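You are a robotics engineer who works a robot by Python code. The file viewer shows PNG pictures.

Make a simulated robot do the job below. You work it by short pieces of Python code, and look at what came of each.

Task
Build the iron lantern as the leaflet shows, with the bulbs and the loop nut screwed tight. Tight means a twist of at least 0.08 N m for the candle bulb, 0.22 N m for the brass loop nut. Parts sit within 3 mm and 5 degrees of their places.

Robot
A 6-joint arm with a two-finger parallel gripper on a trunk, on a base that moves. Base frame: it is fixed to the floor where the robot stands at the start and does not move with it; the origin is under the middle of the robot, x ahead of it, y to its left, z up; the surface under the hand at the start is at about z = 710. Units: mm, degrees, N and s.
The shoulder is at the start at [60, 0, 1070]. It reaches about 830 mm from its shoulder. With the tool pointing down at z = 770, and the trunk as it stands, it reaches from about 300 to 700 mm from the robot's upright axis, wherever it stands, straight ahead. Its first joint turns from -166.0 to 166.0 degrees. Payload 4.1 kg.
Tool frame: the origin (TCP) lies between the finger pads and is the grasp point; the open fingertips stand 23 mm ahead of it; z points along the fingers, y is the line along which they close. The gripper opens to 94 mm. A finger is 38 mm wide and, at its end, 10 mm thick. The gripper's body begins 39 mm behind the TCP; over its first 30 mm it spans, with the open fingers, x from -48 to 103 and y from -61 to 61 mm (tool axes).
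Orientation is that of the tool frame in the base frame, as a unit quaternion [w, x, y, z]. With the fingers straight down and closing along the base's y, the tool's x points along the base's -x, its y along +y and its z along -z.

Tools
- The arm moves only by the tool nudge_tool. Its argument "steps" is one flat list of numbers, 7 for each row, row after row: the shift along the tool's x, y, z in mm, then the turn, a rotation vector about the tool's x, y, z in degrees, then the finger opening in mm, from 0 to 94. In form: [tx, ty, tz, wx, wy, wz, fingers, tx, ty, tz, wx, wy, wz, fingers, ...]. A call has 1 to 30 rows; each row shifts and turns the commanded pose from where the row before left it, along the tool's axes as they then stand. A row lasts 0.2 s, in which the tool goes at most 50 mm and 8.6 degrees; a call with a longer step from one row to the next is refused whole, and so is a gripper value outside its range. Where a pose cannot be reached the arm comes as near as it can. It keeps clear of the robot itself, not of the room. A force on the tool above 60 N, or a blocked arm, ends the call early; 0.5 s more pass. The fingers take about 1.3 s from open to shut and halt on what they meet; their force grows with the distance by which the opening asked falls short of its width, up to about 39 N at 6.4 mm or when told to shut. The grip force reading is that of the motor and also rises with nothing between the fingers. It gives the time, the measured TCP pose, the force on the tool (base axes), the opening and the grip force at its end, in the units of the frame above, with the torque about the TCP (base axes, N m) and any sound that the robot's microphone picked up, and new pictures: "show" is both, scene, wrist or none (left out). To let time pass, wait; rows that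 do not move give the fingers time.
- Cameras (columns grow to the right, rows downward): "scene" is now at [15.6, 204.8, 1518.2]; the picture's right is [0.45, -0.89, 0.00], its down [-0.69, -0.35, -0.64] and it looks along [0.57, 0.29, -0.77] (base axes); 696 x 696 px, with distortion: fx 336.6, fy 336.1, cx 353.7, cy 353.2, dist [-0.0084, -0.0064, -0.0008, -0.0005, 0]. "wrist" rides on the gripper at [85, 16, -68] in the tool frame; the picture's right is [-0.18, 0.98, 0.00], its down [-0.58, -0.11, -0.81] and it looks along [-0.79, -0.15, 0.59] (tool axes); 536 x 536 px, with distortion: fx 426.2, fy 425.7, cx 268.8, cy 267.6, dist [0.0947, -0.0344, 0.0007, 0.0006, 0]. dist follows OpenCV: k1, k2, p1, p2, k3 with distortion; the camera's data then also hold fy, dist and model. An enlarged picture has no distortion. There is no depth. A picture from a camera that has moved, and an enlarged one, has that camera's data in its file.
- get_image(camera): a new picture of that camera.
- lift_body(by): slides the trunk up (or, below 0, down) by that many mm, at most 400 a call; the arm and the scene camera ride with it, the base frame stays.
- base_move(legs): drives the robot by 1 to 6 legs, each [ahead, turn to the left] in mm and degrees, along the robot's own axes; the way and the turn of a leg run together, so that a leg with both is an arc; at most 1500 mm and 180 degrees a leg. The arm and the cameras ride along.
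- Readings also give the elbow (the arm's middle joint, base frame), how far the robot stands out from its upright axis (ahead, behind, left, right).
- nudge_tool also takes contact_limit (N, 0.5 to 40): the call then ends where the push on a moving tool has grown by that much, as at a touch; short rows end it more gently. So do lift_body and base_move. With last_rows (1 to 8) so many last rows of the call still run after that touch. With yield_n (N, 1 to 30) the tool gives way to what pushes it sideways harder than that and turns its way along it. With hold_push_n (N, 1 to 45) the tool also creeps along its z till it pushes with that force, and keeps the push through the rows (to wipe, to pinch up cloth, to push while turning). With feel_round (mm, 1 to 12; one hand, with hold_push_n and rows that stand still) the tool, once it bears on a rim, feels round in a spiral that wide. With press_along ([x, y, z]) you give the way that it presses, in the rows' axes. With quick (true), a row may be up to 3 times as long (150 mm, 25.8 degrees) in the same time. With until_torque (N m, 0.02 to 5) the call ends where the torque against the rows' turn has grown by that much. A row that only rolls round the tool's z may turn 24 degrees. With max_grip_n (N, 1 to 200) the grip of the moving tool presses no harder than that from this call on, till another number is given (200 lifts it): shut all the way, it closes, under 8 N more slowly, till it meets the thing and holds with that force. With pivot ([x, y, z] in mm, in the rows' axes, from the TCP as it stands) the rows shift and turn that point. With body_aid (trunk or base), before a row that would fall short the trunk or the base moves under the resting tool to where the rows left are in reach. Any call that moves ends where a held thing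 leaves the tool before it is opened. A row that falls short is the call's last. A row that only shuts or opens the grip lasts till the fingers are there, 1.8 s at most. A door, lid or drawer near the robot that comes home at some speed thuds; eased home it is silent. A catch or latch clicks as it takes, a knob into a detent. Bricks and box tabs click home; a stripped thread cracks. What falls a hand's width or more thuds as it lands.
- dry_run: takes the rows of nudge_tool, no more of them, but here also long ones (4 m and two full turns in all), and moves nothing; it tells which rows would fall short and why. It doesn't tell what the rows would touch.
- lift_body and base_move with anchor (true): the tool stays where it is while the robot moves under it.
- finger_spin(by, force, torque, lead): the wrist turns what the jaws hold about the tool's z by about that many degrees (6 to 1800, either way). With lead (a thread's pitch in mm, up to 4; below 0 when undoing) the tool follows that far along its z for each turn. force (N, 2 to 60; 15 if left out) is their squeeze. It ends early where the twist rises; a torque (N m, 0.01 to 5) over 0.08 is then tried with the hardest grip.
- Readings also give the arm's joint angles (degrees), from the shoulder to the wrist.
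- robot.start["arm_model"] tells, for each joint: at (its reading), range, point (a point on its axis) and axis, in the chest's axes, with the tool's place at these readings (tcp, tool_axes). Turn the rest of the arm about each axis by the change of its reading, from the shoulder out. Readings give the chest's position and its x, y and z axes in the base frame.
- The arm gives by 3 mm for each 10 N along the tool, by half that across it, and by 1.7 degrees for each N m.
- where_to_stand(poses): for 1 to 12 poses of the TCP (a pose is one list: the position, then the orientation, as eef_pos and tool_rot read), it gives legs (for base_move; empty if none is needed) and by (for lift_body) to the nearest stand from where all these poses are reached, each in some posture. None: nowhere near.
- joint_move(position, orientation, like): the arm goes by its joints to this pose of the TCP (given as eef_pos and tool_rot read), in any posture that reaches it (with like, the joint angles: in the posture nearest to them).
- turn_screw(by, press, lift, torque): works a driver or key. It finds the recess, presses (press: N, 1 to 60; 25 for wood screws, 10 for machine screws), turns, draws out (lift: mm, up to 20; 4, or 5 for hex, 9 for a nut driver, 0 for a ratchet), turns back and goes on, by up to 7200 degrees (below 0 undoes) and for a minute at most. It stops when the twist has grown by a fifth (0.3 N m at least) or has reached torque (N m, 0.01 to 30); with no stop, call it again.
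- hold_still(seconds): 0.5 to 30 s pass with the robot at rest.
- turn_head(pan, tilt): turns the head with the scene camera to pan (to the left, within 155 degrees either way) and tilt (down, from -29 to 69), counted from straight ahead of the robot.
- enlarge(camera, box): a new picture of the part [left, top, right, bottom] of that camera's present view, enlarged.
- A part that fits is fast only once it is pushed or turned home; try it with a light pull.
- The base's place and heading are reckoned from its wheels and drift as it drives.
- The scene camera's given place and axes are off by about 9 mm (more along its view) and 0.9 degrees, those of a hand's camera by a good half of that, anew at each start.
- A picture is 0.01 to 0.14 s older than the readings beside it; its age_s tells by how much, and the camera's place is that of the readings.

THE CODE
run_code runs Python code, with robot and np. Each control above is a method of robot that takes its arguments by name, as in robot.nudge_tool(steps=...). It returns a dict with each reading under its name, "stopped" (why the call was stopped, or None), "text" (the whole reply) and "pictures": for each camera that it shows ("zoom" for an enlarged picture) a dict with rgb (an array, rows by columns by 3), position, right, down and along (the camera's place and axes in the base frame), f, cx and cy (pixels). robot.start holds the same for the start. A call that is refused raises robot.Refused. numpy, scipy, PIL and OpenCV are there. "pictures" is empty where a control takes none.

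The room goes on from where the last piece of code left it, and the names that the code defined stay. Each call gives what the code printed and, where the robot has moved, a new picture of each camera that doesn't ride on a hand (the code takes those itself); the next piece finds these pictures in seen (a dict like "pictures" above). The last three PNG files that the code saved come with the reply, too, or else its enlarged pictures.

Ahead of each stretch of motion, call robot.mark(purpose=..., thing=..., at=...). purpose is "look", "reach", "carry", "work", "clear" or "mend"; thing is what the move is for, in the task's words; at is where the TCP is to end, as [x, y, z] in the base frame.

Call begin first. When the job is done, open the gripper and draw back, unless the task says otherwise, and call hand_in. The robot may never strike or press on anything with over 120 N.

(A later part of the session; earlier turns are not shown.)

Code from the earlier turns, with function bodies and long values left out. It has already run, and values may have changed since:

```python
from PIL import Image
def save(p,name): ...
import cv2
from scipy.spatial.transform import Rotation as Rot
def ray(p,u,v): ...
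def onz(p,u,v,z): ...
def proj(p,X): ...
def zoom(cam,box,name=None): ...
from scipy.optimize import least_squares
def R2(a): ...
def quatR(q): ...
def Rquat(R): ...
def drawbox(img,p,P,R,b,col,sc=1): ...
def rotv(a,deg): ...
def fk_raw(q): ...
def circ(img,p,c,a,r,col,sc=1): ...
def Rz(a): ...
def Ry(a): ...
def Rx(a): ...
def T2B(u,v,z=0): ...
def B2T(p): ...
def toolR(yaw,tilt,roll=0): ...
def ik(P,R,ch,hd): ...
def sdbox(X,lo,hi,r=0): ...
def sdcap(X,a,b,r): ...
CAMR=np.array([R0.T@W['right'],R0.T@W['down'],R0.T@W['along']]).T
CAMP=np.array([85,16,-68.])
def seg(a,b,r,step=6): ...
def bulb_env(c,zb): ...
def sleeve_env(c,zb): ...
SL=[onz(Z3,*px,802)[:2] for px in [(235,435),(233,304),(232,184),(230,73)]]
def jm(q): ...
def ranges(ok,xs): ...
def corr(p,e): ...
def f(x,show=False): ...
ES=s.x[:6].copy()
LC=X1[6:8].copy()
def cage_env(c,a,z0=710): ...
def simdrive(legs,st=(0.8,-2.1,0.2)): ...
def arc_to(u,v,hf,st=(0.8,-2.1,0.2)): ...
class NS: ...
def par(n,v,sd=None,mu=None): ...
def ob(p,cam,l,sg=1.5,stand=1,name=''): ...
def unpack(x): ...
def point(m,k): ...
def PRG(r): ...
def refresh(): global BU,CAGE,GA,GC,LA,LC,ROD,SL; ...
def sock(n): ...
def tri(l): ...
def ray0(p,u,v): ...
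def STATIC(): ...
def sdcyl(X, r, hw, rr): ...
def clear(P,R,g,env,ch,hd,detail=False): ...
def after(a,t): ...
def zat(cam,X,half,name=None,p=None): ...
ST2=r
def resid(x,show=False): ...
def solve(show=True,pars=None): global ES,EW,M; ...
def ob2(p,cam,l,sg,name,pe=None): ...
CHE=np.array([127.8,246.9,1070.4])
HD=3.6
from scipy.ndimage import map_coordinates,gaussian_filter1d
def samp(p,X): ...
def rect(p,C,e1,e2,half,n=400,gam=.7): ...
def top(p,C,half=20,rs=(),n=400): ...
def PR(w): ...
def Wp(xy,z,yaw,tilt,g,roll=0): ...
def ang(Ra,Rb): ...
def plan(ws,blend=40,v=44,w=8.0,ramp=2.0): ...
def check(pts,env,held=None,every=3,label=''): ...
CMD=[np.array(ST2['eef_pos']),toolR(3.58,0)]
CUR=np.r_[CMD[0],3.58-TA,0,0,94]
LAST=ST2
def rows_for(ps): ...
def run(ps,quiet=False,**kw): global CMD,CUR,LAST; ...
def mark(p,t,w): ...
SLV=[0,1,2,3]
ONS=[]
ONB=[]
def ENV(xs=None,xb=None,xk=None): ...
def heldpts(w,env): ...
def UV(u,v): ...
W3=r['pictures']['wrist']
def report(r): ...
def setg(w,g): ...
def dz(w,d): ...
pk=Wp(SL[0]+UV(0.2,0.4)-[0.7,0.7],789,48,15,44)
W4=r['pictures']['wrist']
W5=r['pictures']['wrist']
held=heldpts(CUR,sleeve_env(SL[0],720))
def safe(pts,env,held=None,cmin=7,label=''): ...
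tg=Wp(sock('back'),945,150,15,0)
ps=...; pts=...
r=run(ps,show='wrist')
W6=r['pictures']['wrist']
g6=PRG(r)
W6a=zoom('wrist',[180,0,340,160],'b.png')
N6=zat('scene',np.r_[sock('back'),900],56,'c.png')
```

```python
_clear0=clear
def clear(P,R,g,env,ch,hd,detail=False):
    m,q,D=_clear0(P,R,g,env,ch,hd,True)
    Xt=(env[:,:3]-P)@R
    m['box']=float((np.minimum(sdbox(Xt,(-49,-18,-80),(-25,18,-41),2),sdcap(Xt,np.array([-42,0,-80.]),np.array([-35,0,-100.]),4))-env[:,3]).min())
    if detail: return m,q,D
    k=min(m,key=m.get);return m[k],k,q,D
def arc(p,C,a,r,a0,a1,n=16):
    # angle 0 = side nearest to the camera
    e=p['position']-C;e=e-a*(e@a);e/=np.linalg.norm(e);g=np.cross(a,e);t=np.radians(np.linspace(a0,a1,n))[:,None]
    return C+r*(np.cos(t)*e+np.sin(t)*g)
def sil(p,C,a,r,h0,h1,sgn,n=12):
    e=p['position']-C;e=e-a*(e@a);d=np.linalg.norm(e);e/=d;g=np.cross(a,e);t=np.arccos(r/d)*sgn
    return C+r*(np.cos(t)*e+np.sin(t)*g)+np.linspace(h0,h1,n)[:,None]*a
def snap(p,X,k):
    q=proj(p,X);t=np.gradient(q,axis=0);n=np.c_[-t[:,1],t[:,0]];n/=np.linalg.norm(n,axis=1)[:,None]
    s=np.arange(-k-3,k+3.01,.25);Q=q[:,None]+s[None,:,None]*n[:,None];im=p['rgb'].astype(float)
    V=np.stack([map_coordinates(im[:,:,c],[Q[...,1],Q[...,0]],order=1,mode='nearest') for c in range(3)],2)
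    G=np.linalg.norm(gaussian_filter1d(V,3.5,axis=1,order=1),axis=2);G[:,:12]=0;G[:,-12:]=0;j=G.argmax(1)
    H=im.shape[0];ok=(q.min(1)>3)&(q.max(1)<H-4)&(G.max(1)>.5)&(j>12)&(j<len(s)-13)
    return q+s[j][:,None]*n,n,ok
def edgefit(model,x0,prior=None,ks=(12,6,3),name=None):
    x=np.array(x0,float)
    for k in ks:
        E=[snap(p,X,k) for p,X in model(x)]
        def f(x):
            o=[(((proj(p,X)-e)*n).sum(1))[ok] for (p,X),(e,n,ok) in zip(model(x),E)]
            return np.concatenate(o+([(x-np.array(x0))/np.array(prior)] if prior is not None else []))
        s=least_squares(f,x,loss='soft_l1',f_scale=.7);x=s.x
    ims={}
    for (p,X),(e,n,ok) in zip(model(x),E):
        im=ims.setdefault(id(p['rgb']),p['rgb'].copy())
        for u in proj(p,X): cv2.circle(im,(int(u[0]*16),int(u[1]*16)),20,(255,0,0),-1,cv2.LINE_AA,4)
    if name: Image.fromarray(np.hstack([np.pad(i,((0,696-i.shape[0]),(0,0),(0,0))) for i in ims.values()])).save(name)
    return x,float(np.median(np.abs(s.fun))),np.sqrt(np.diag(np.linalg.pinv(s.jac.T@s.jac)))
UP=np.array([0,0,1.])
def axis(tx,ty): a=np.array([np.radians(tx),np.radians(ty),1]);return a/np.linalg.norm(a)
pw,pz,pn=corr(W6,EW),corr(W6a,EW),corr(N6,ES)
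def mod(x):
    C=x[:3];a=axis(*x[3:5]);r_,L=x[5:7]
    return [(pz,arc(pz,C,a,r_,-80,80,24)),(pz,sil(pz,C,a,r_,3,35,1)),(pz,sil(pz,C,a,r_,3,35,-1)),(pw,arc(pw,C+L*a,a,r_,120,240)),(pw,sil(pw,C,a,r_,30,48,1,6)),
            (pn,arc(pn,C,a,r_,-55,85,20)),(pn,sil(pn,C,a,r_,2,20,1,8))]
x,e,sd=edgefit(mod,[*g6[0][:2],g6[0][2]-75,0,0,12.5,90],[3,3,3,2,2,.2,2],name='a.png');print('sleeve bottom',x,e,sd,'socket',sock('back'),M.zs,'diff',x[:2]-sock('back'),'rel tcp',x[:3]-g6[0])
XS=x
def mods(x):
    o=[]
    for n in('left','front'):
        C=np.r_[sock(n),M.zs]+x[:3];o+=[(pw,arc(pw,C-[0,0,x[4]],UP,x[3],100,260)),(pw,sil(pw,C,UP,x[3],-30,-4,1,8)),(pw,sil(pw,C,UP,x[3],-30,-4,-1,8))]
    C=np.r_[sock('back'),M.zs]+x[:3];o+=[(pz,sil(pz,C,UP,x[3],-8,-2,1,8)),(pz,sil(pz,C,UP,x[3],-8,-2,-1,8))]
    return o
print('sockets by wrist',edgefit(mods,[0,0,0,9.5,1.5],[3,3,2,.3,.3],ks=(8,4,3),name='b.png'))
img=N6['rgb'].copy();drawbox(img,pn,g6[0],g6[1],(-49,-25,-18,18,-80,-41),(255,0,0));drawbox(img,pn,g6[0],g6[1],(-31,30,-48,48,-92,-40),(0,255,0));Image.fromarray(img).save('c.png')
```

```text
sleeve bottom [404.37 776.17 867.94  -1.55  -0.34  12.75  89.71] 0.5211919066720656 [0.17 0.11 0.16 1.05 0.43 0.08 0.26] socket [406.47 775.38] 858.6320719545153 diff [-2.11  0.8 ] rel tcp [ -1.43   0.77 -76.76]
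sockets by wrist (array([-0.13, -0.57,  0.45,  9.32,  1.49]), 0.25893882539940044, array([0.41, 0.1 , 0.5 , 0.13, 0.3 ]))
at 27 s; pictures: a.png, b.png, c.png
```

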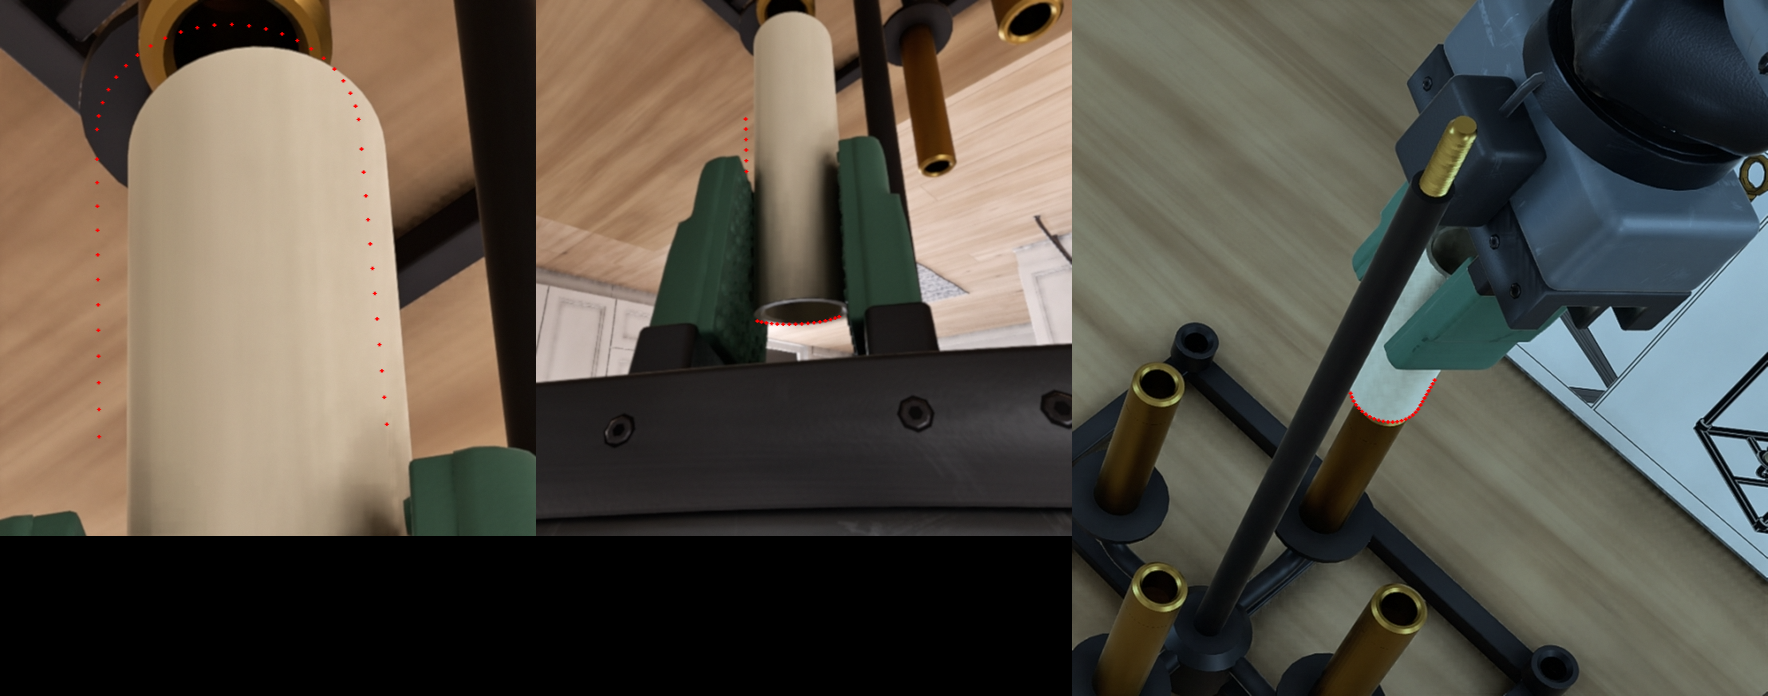

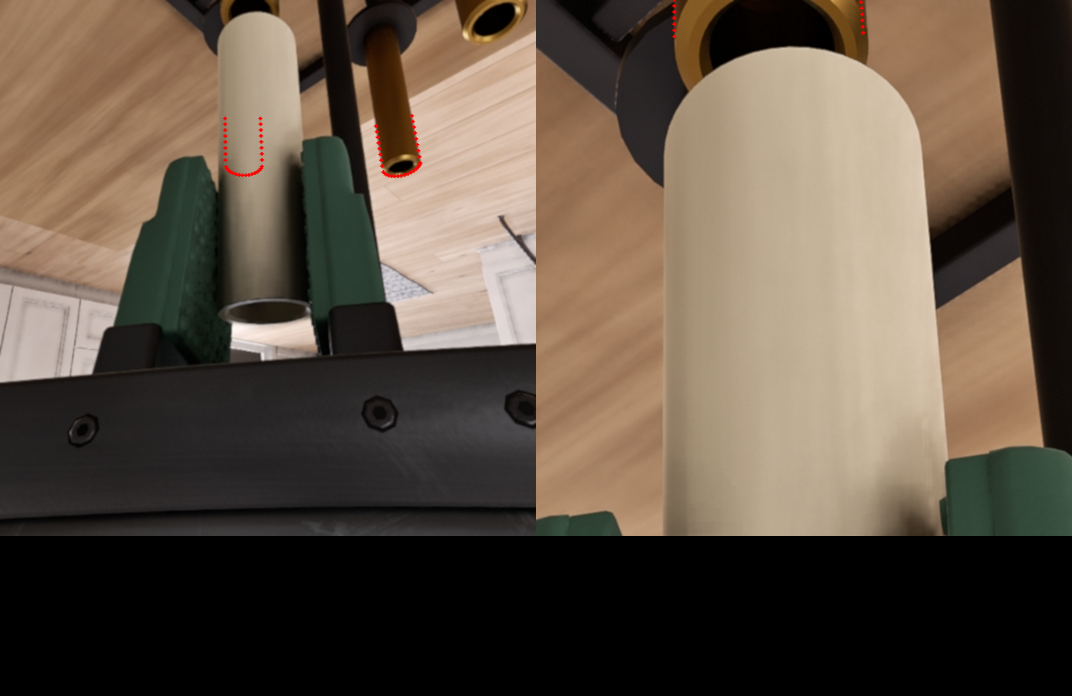

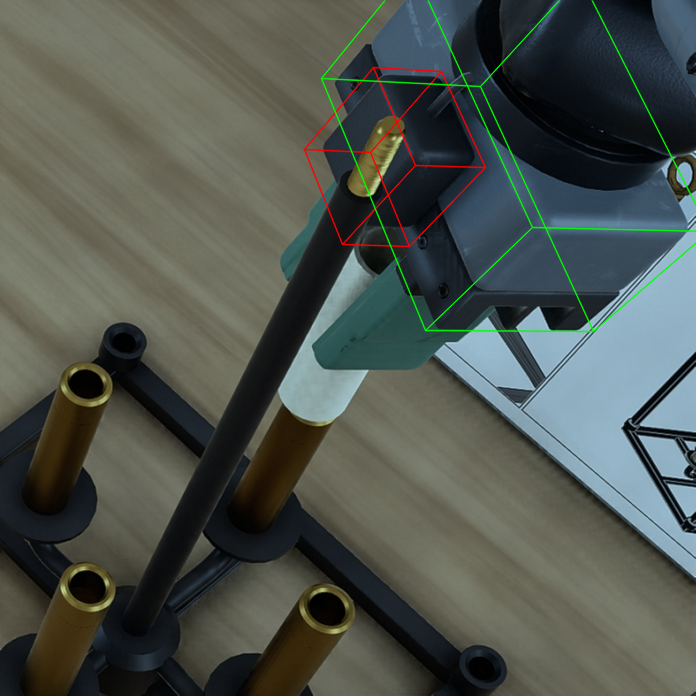

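```python
def mod(x):
    C=x[:3];a=axis(*x[3:5]);r_,L=x[5:7]
    return [(pw,arc(pw,C,a,r_,-80,80,24)),(pw,sil(pw,C,a,r_,3,50,1)),(pw,sil(pw,C,a,r_,3,35,-1)),(pw,arc(pw,C+L*a,a,r_,120,240)),
            (pn,arc(pn,C,a,r_,-55,85,20)),(pn,sil(pn,C,a,r_,2,20,1,8))]
x,e,sd=edgefit(mod,[*g6[0][:2],g6[0][2]-75,0,0,12.5,90],[3,3,3,2,2,.2,2],ks=(8,5,3,2),name='a.png');print('sleeve bottom',x,e,sd,'socket',sock('back'),M.zs,'diff',x[:2]-sock('back'),'rel tcp',x[:3]-g6[0])
XS=x
print('in tool frame: bottom',g6[1].T@(x[:3]-g6[0]),'top',g6[1].T@(x[:3]+x[6]*axis(*x[3:5])-g6[0]))
def mods(x):
    o=[]
    for n in('right','front'):
        C=np.r_[sock(n),M.zs]+x[:3];o+=[(pw,arc(pw,C-[0,0,x[4]],UP,x[3],100,260)),(pw,sil(pw,C,UP,x[3],-30,-4,1,8)),(pw,sil(pw,C,UP,x[3],-30,-4,-1,8))]
    C=np.r_[sock('back'),M.zs]+x[:3];o+=[(pz,sil(pz,C,UP,x[3],-8,-2,1,8)),(pz,sil(pz,C,UP,x[3],-8,-2,-1,8))]
    return o
print('sockets by wrist',edgefit(mods,[0,0,0,9.5,1.5],[3,3,2,.3,.3],ks=(8,4,3),name='b.png'))
print(W6['position'],W6a['position'])
```

```text
sleeve bottom [403.17 773.86 870.01   0.01  -0.23  12.5   87.81] 0.20601729465110535 [0.2  0.11 0.19 1.11 0.43 0.07 0.29] socket [406.47 775.38] 858.6320719545153 diff [-3.3  -1.52] rel tcp [ -2.63  -1.54 -74.69]
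in tool frame: bottom [17.19  1.52 72.74] top [ -5.75   2.21 -12.02]
sockets by wrist (array([ 0.14, -0.56, -1.14,  9.22,  1.52]), 0.4115314280371064, array([0.24, 0.08, 0.5 , 0.06, 0.3 ]))
[503.9 749.3 987.9] [503.9 749.3 987.9]
at 27 s; pictures: a.png, b.png
```

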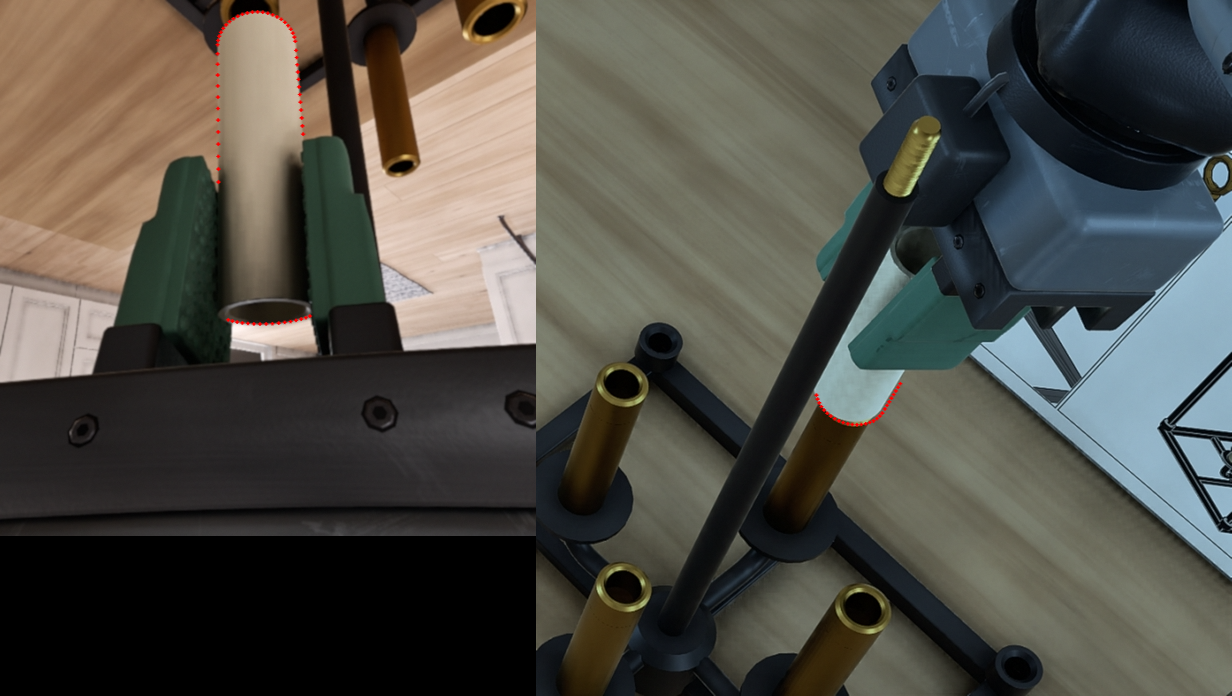

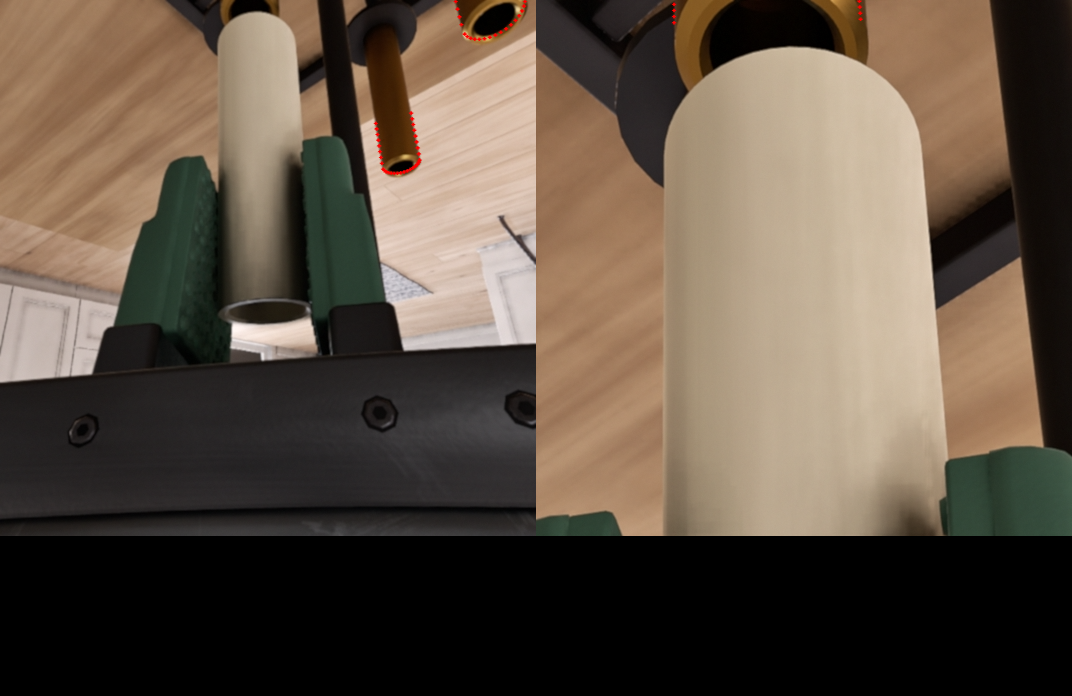

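```python
def dxyz(w,d): w=np.array(w,float).copy();w[:3]+=d;return w
a=dxyz(CUR,[3.06,1.06,-4])
r=run([a,dz(a,-3),dz(a,-6),dz(a,-9),dz(a,-12),dz(a,-16),dz(a,-21),dz(a,-26)],contact_limit=4,show='wrist');save(r['pictures']['wrist'],'a.png')
N7=zat('scene',np.r_[sock('back'),880],56,'b.png')
```

```text
t=29.4 stop=None P=[409.2 775.9 915.8] err=[-0.33 -0.54  0.8 ] rot=[-0.21  0.2  -0.1 ] F=[-0.5, 0.0, -1.0] T=[-0.03, 0.01, 0.02] g=24.5/14.5 chest=1070.4
at 29 s; pictures: scene, a.png, b.png
```

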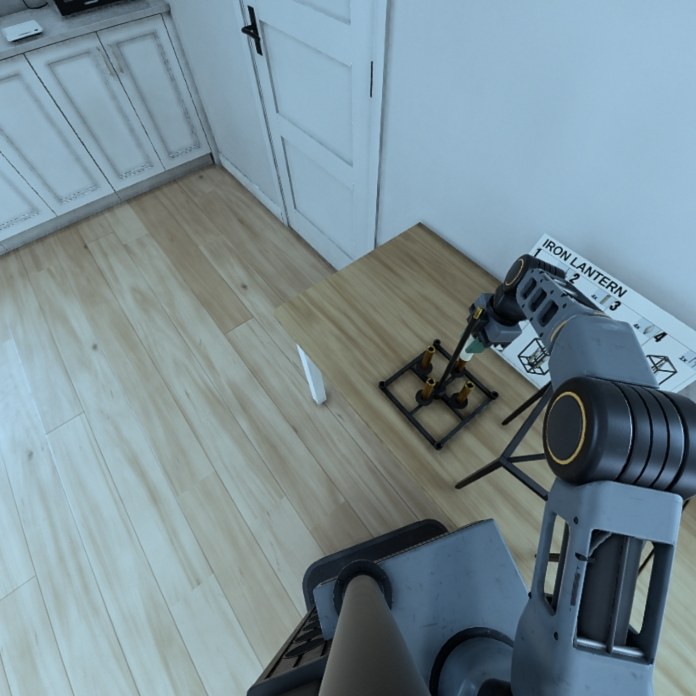

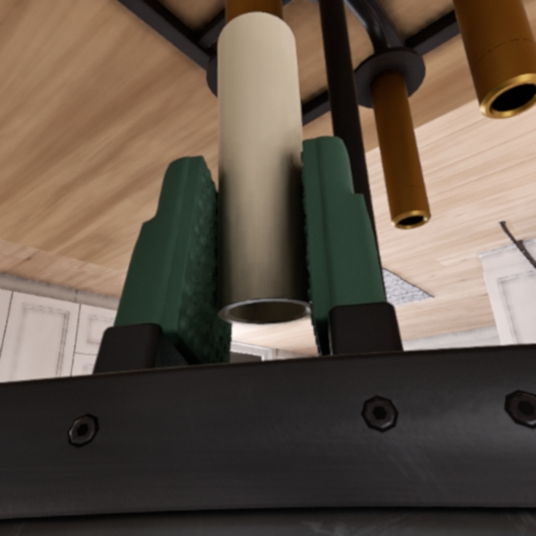

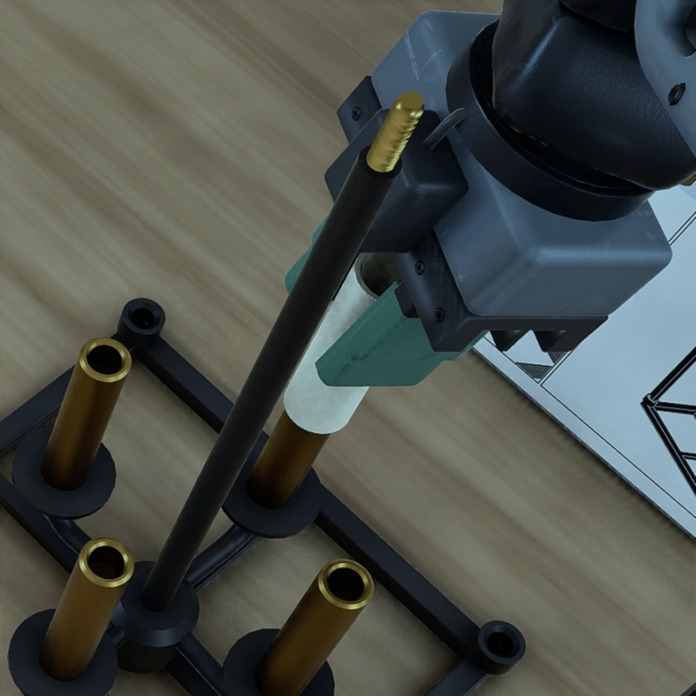

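```python
a=CUR.copy();b=a.copy();b[2]=840
safe(plan([setg(a,36),setg(b,36)])[1],ENV(xk='back'))
zs=list(np.arange(a[2]-5,848,-5))+[847,845,843.5,842,840.5]
r=run([dz(a,z-a[2]) for z in zs],contact_limit=4,show='wrist');save(r['pictures']['wrist'],'a.png')
N7=zat('scene',np.r_[sock('back'),850],56,'b.png')
```

```text
clear (15.2, 'box', array([690., 543., 889.])) held - reach 589 jointmargin 49 q6 -118 -120 maxjump 0
t=33.5 stop=stopped in row 18: the force on the tool changed by as much as was asked; the commanded pose now lies on the row's line, as far along as the tool got P=[409.3 777.3 845.6] err=[-0.23  0.86  5.1 ] rot=[-0.22  0.09 -0.1 ] F=[-0.4, 0.6, 0.7] T=[-0.03, -0.02, -0.02] g=24.5/15.2 chest=1070.4 {'stopped in row 18': "the force on the tool changed by as much as was asked; the commanded pose now lies on the row's line, as far along as the tool got"}
at 33 s; pictures: scene, a.png, b.png
```

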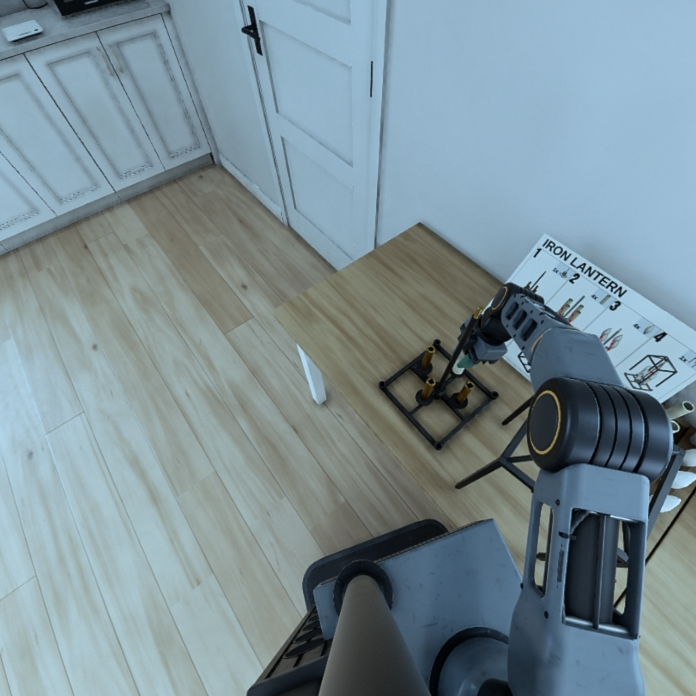

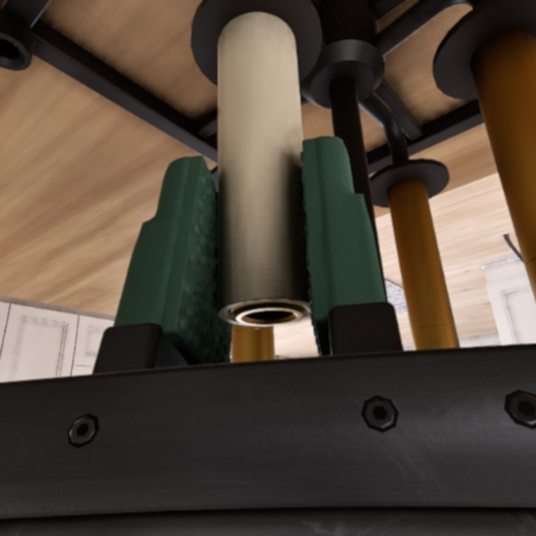

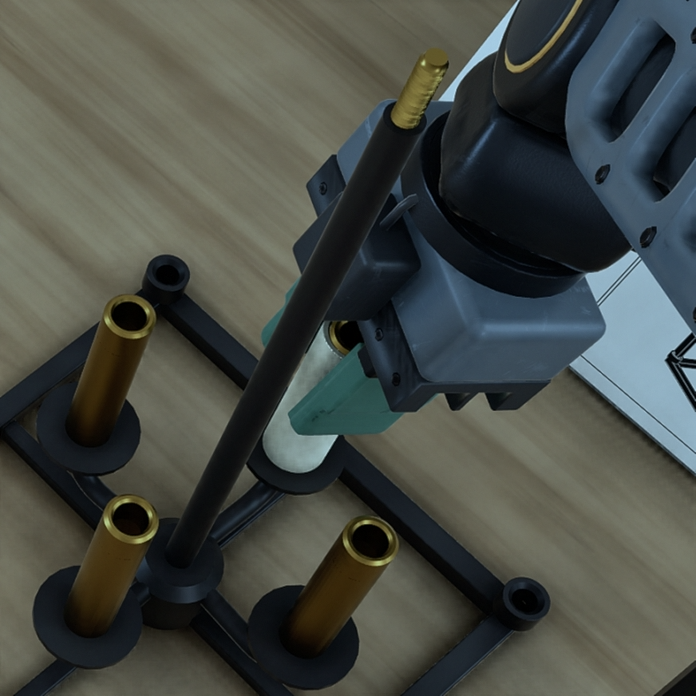

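```python
def run(ps,quiet=False,**kw):
    global CMD,CUR,LAST
    ps=np.atleast_2d(ps);n=len(ps);nch=-(-n//30);sz=-(-n//nch)
    for i in range(0,n,sz):
        c=ps[i:i+sz];st=CUR.copy();r=robot.nudge_tool(steps=[float(round(x,4)) for x in rows_for(c).ravel()],**kw);LAST=r
        CUR=c[-1].copy()
        if r['stopped']:
            P,R,g=PRG(r);L=np.vstack([st,c]);cand=[L[j]+(L[j+1]-L[j])*t for j in range(len(c)) for t in np.linspace(0,1,41)]
            best=min(cand,key=lambda w:np.sum((PR(w)[0]-P)**2)+(3*ang(PR(w)[1],R))**2);CUR=setg(best,c[-1][6])
        CMD=list(PR(CUR))
        if not quiet or r['stopped']: report(r)
        if r['stopped']: break
    return r
def report(r):
    P,R,g=PRG(r)
    ex={k:v for k,v in r.items() if k not in ST2 and k!='pictures' and not k.startswith('joints allow') and not k.startswith('stopped')}
    print(f"t={r['t']} P={P} yaw={CUR[3]:.1f} err={P-CMD[0]} rot={np.degrees(Rot.from_matrix(R@CMD[1].T).as_rotvec())} F={r['wrist_force']} T={r['ft_torque']} g={g}/{r['gripper_force']} chest={r['chest position'][2]}",ex or '',r['stopped'] or '')
CUR=a.copy();CUR[2]=845.4;CMD=list(PR(CUR))
A=zoom('wrist',[200,250,330,380])
b=dz(CUR,-3)
mark('work','candle sleeve',b)
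r=run([dz(CUR,-1.5),b,b,b])
B=zoom('wrist',[200,250,330,380]);C=zoom('wrist',[180,0,340,160])
Image.fromarray(np.hstack([A['rgb'],B['rgb'],C['rgb']])).save('a.png')
```

```text
t=34.3 P=[409.3 777.3 845.6] yaw=150.0 err=[-0.23  0.86  3.2 ] rot=[-0.22  0.09 -0.1 ] F=[-0.9, -1.4, 6.6] T=[-0.05, -0.04, -0.01] g=24.5/14.3 chest=1070.5 {'mean force': [-0.47, -1.37, 7.34]}
at 34 s; pictures: scene, a.png
```

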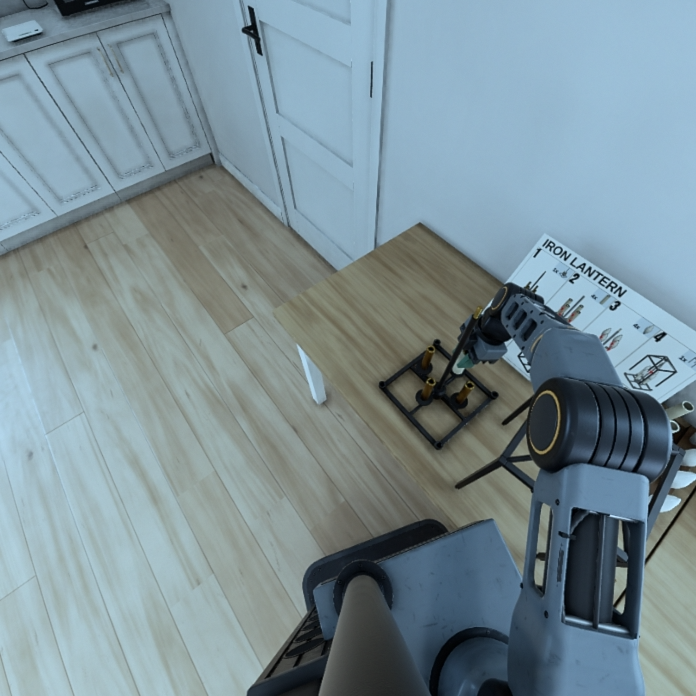

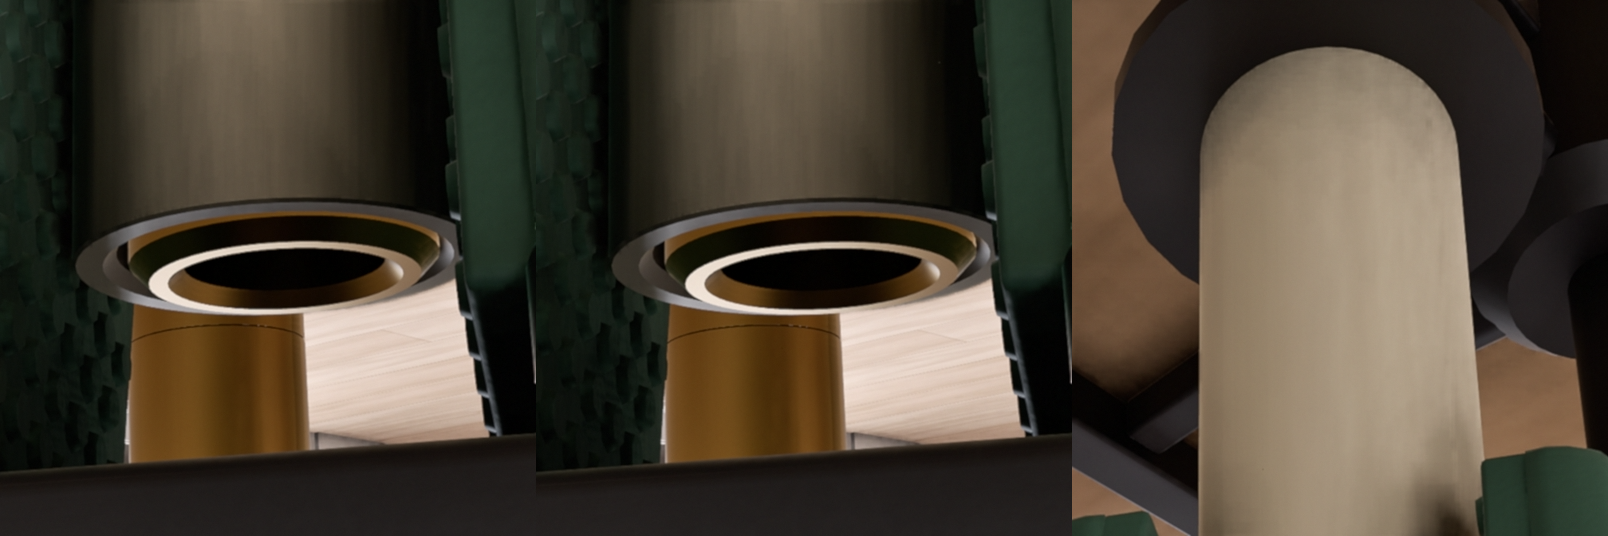

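```python
ONS.append('back');SOFF={'back':CUR[:2]-sock('back')}
for yw in (5,15,25,35):
    check(plan([Wp(SL[1]+UV(5,-8),1000,yw,15,44),Wp(SL[1],850,yw,15,44),Wp(SL[1],789,yw,15,44)])[1],ENV(xs=1),label=f'pick {yw}')
for yw in (-55,-65,-75,-85):
    check(plan([Wp(sock('left'),960,yw,15,38),Wp(sock('left'),842,yw,15,38)])[1],ENV(xk='left'),label=f'left {yw}')
a=setg(dz(CUR,2.5),40)
up=Wp(sock('back')+UV(6,-1),905,150,15,40)
ps,pts=plan([a,up,Wp(sock('back')+UV(45,-15),1060,145,15,44),Wp(UV(770,330),1075,85,15,44),Wp(SL[1]+UV(0,-8),1050,30,15,44),Wp(SL[1]+UV(0,-3),920,25,15,44),Wp(SL[1],845,25,15,44)],blend=[30,60,90,60,25])
safe(pts,ENV(xk='back'));print(len(ps))
mark('clear','candle sleeve',up)
run([setg(CUR,40)],quiet=True)
mark('reach','candle sleeve',Wp(SL[1],789,0,0,0))
r=run(ps,show='wrist');Wk=r['pictures']['wrist']
Image.fromarray(np.hstack([Wk['rgb'],top(corr(Wk,EW),point(M,('sl',1)),25,(10,12.5),536)])).save('a.png')
Nk=zat('scene',np.r_[LC,790],62,'b.png')
```

```text
pick 5 clear (13.5, 'cam', array([858., 143., 813.])) held - reach 554 jointmargin 57 q6 -9 -10 maxjump 0
pick 15 clear (17.0, 'finger', array([858., 143., 789.])) held - reach 556 jointmargin 57 q6 -21 -25 maxjump 0
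pick 25 clear (17.6, 'finger', array([858., 143., 789.])) held - reach 559 jointmargin 56 q6 -34 -40 maxjump 0
pick 35 clear (16.4, 'body', array([858., 143., 789.])) held - reach 563 jointmargin 56 q6 -46 -53 maxjump 0
left -55 clear (13.2, 'box', array([629., 601., 880.])) held - reach 590 jointmargin 44 q6 116 120 maxjump 0
left -65 clear (11.6, 'box', array([629., 601., 925.])) held - reach 597 jointmargin 40 q6 125 128 maxjump 0
left -75 clear (13.3, 'box', array([629., 601., 845.])) held - reach 603 jointmargin 36 q6 134 136 maxjump 0
left -85 clear (15.0, 'box', array([629., 601., 872.])) held - reach 609 jointmargin 28 q6 142 144 maxjump 0
 clear (15.2, 'box', array([690., 543., 845.])) held - reach 616 jointmargin 31 q6 -120 -38 maxjump 3
25
t=40.9 P=[727.1 481.4 845.3] yaw=25.0 err=[1.13 1.45 0.3 ] rot=[0.04 0.11 0.11] F=[-0.4, -0.3, 0.5] T=[0.02, 0.0, 0.0] g=43.4/0.0 chest=1070.4
at 41 s; pictures: scene, a.png, b.png
```

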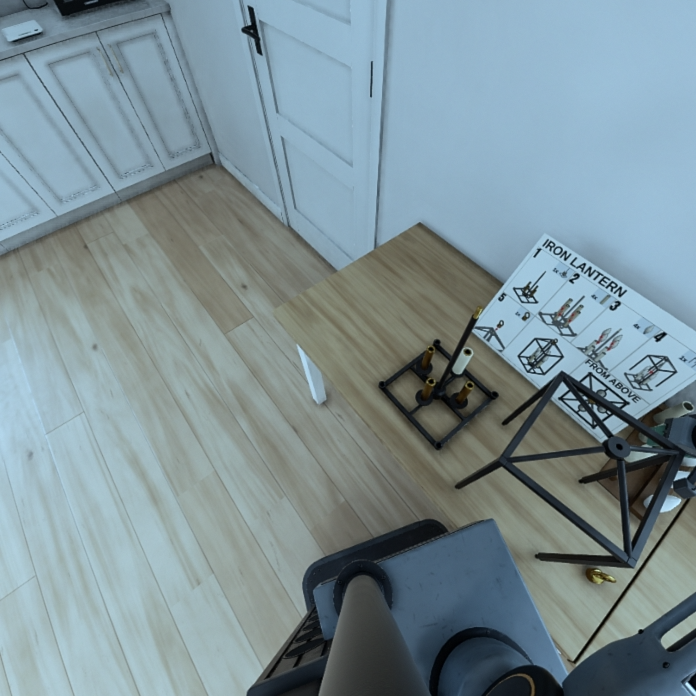

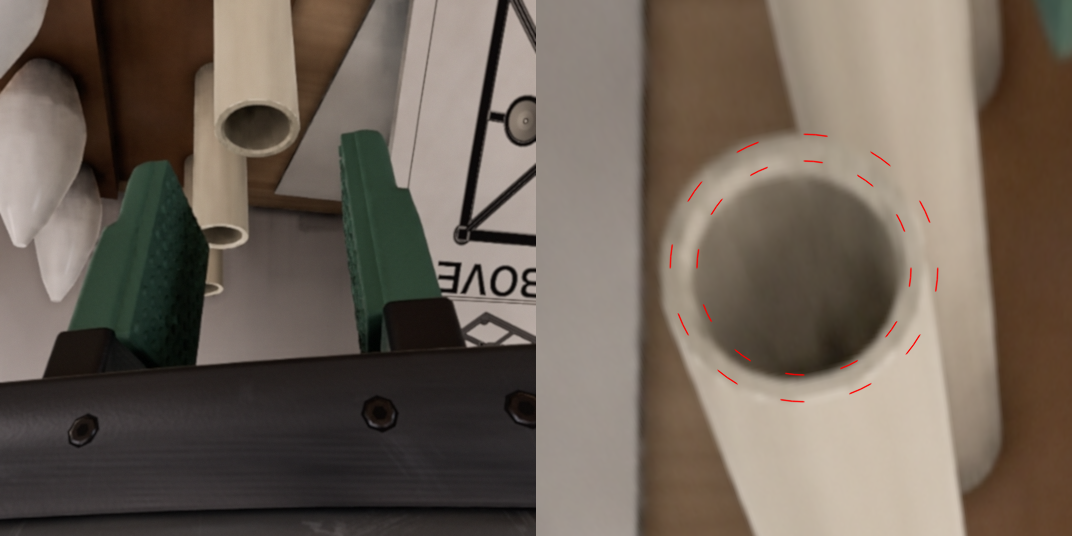

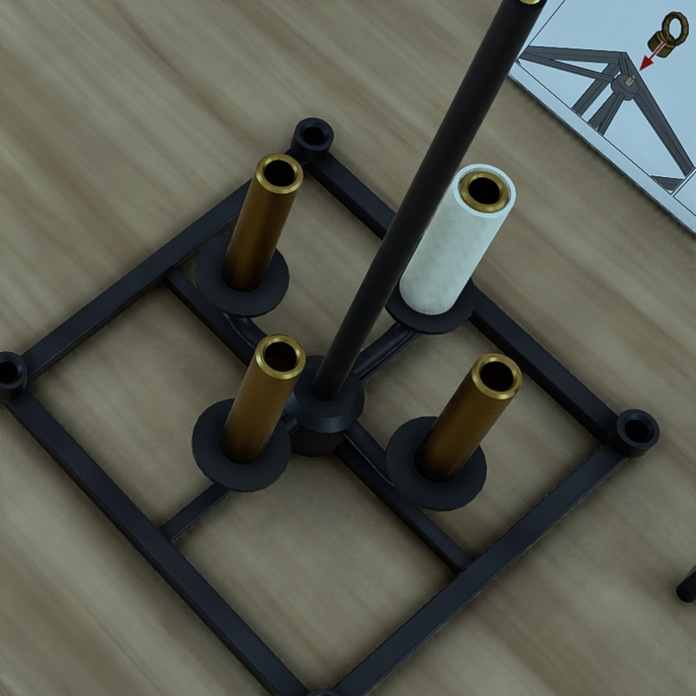

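```python
def wframe(p):
    Mc=np.array([p['right'],p['down'],p['along']]).T;U,_,Vt=np.linalg.svd(Mc@CAMR.T);R=U@Vt
    return np.array(p['position'])-R@CAMP+R@[0,2.3,0],R
def find_sleeve(Wk,i,name=None):
    pw=corr(Wk,EW)
    def mod(x):
        C=np.r_[x[:2],x[2]]
        return [(pw,arc(pw,C,UP,12.5,100,260,20)),(pw,sil(pw,C,UP,12.5,-35,-3,1)),(pw,sil(pw,C,UP,12.5,-35,-3,-1))]
    x,e,sd=edgefit(mod,[*SL[i],803.5],[3,3,.3],ks=(7,4,2),name=name);print('sleeve',i,'offset',x-np.r_[SL[i],803.5],e);assert e<.7 and np.linalg.norm(x[:2]-SL[i])<4
    return x[:2]-wframe(Wk)[0][:2]
def pick_sleeve(Wk,i,z=789):
    d=find_sleeve(Wk,i);print('shift',d)
    a=dxyz(CUR,[*d,-15]);pk=a.copy();pk[2]=z
    ps,pts=plan([CUR,a,pk],v=25,blend=8);safe(pts,ENV(xs=i))
    run(ps);r=run([setg(pk,0)],max_grip_n=15);assert 22<r['grip_width']<26.5
    SLV.remove(i);return heldpts(CUR,sleeve_env(CUR[:2],720))
held=pick_sleeve(Wk,1)
tg=Wp(sock('left'),941,-75,15,25)
ps,pts=plan([setg(CUR,25),Wp(SL[1]+UV(-2,-3),870,25,15,25),Wp(SL[1]+UV(-25,-10),1120,15,15,25),Wp(UV(640,270),1165,-20,15,25),Wp(UV(545,490),1130,-50,15,25),Wp(UV(585,615),1080,-70,15,25),Wp(sock('left')+UV(-3,3),985,-75,15,25),tg],blend=[30,90,110,70,50,25])
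safe(pts[12:],ENV(xk='left'),held)
ps[:,6]=0;print(len(ps))
mark('carry','candle sleeve',Wp(sock('left'),845,0,0,0))
r=run(ps,show='wrist');W6=r['pictures']['wrist'];g6=PRG(r);save(W6,'a.png')
N6=zat('scene',np.r_[sock('left'),880],56,'c.png')
```

```text
sleeve 1 offset [-1.18  0.21 -1.64] 0.3063018919813844
shift [ 0.81 -0.69]
 clear (18.2, 'finger', array([859., 142., 789.])) held - reach 556 jointmargin 56 q6 -38 -40 maxjump 0
t=42.4 P=[727.3 479.8 789.2] yaw=25.0 err=[0.52 0.54 0.2 ] rot=[0.04 0.11 0.11] F=[0.9, -0.1, 0.2] T=[0.01, 0.03, 0.01] g=43.4/0.1 chest=1070.4  
t=43.9 P=[727.5 480.2 788.9] yaw=25.0 err=[ 0.72  0.94 -0.1 ] rot=[-0.06  0.07  0.1 ] F=[0.5, 0.7, 0.3] T=[-0.03, 0.0, -0.01] g=24.5/15.7 chest=1070.4 {'mean force': [0.23, -0.07, 0.05]} 
 clear (13.3, 'box', array([629., 601., 941.])) held (31.6, array([ 641.,  293., 1156.])) reach 608 jointmargin 27 q6 -39 134 maxjump 8
26
t=49.6 P=[328.1 805.1 941.7] yaw=-75.0 err=[-1.77  0.51  0.7 ] rot=[-0.11 -0.22  0.21] F=[0.1, -0.1, -1.2] T=[-0.01, -0.02, 0.03] g=24.5/15.4 chest=1070.4
at 50 s; pictures: scene, a.png, c.png
```

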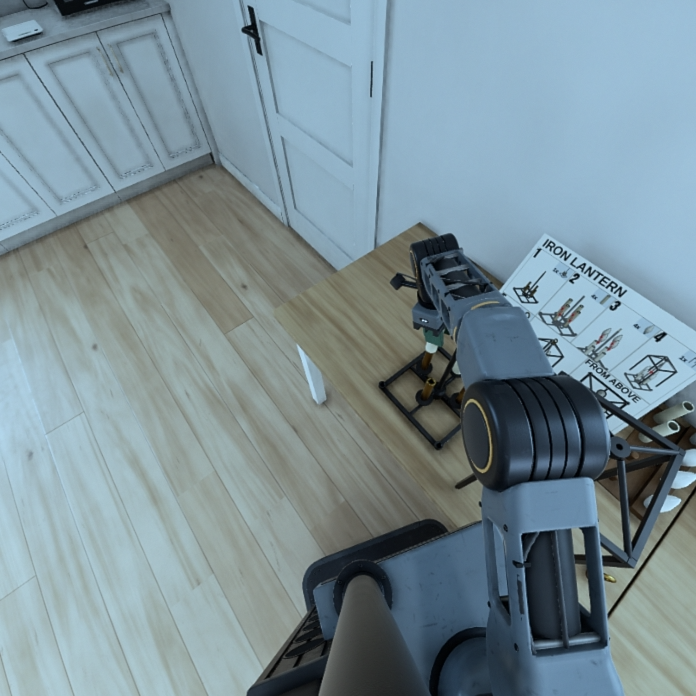

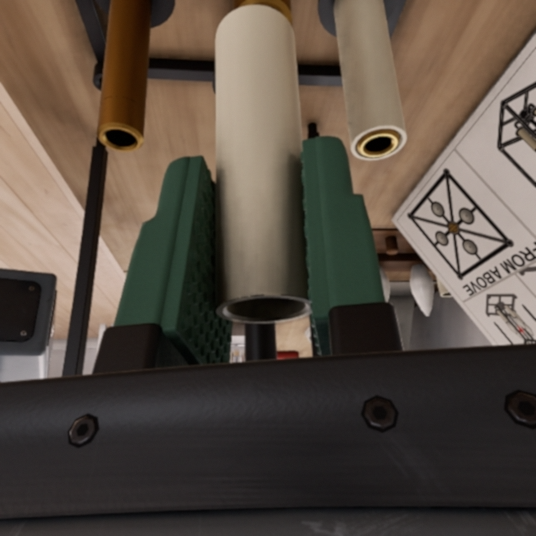

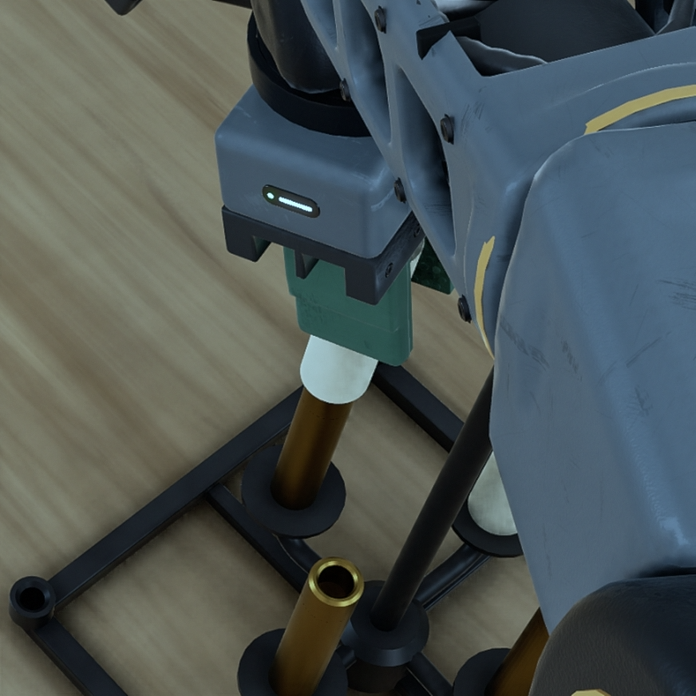

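```python
def lat(p,C): d=(C-p['position'])[:2];d/=np.linalg.norm(d);return np.array([-d[1],d[0]]),d
def sock_wrist(pw,n,others,name=None,own=(-8,-2)):
    def mods(x):
        o=[]
        for m in others:
            C=np.r_[sock(m),M.zs]+x[:3];r_=12.5 if m in ONS else 9.25
            o+=[(pw,sil(pw,C,UP,r_,-30,-4,1,8)),(pw,sil(pw,C,UP,r_,-30,-4,-1,8))]
            if m not in ONB: o+=[(pw,arc(pw,C-[0,0,1.5],UP,r_,100,260))]
        C=np.r_[sock(n),M.zs]+x[:3];r_=12.5 if n in ONS else 9.25
        if own: o+=[(pw,sil(pw,C,UP,r_,*own,1,8)),(pw,sil(pw,C,UP,r_,*own,-1,8))]
        return o
    x,e,sd=edgefit(mods,[0,0,0],[3,3,2],ks=(7,4,2),name=name);print('sockets by wrist',x,round(e,2),sd);return x
def align_sleeve(n,Wk,Nk,P,others,sarc=(-85,85),hb=75):
    pw,pn=corr(Wk,EW),corr(Nk,ES);S=np.r_[sock(n),M.zs]
    def mod(x):
        C=x[:3];a=axis(*x[3:5])
        return [(pw,arc(pw,C,a,12.5,-80,80,24)),(pw,sil(pw,C,a,12.5,3,45,1)),(pw,sil(pw,C,a,12.5,3,35,-1)),(pw,arc(pw,C+87.8*a,a,12.5,120,240))]
    xw,e,sd=edgefit(mod,[*wframe(Wk)[0][:2],P[2]-hb,0,0],[3,3,3,1,1],ks=(8,5,3,2),name='t1.png');print('sleeve by wrist',xw[:3]-S,xw[3:],round(e,2),sd)
    ow=sock_wrist(pw,n,others,'t2.png');dw=xw[:3]-S-ow
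    def modn(x):
        C=np.r_[x[:2],M.zs+dw[2]];K=np.r_[sock(n)+x[2]*lat(pn,S)[0],M.zs]
        return [(pn,arc(pn,C,UP,12.5,*sarc,24)),(pn,sil(pn,K,UP,9.25,-60,-25,1)),(pn,sil(pn,K,UP,9.25,-60,-25,-1))]
    xn,e,sd=edgefit(modn,[*(S+dw)[:2],0],[3,3,1],ks=(10,5,3),name='t3.png');dn=xn[:2]-sock(n)-xn[2]*lat(pn,S)[0]
    print('offset wrist',dw,'scene',dn,'socket shift in scene',round(xn[2],2),round(e,2))
    A=[];b=[]
    for p,d in((pw,dw[:2]),(pn,dn)):
        l,f_=lat(p,S);A+=[l,f_*.35];b+=[l@d,f_@d*.35]
    d=np.linalg.lstsq(np.array(A),np.array(b),rcond=None)[0];print('-> offset',d,'gap',dw[2])
    Image.fromarray(np.hstack([np.array(Image.open(f't{i}.png')) for i in (1,2,3)])).save('a.png')
    import os
    for i in (1,2,3): os.remove(f't{i}.png')
    return d,dw[2]
d,gap=align_sleeve('left',W6,N6,g6[0],['front','back'])
```

```text
sleeve by wrist [0.48 0.04 8.98] [0.17 0.85] 0.11 [0.1  0.11 0.22 0.43 0.81]
sockets by wrist [ 2.24  1.59 -0.43] 0.49 [0.14 0.23 0.27]
offset wrist [-1.76 -1.55  9.41] scene [-2.74 -2.71] socket shift in scene 0.2 0.24
-> offset [-1.87 -1.7 ] gap 9.414429976439855
at 50 s; pictures: a.png
```

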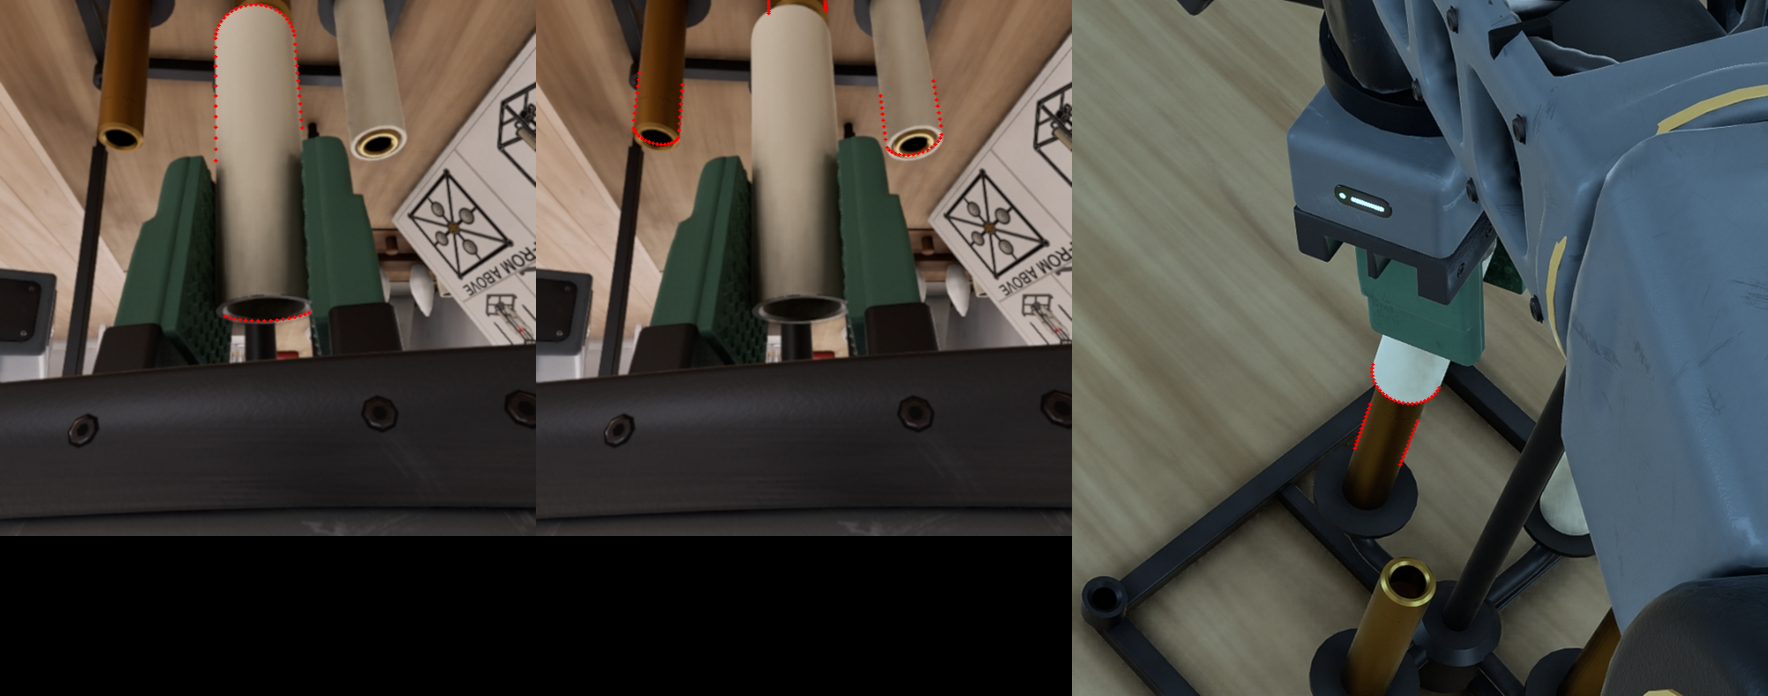

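```python
def lower_sleeve(n,d,gap):
    z0=CUR[2]-gap;zs=z0-89
    a=dxyz(CUR,[-d[0],-d[1],-max(0,gap-5.5)]);b=a.copy();b[2]=zs-4
    safe(plan([setg(a,36),setg(b,36)])[1],ENV(xk=n))
    Z=[z0+2.5,z0,z0-3,z0-7]+list(np.linspace(z0-12,zs+4,16))+[zs+2,zs+.5,zs-1,zs-2.5,zs-4]
    r=run([a]+[dz(a,z-a[2]) for z in Z],contact_limit=5,show='wrist');print('seat expected',zs,'got',CUR[2])
    Image.fromarray(np.hstack([r['pictures']['wrist']['rgb'],zat('wrist',np.r_[sock(n),M.zs],65)['rgb']])).save('a.png')
    zat('scene',np.r_[sock(n),830],56,'b.png');return r
r=lower_sleeve('left',d,gap)
```

```text
clear (13.4, 'box', array([631., 602., 937.])) held - reach 605 jointmargin 36 q6 134 136 maxjump 0
t=55.0 P=[331.4 806.8 845.3] yaw=-75.0 err=[-0.35  0.51  0.01] rot=[-0.1  -0.21  0.26] F=[0.1, -0.8, 0.4] T=[-0.02, -0.02, -0.01] g=24.5/14.5 chest=1070.4  stopped in row 24: the force on the tool changed by as much as was asked; the commanded pose now lies on the row's line, as far along as the tool got
seat expected 842.5855700235605 got 845.2855700235606
at 55 s; pictures: scene, a.png, b.png
```

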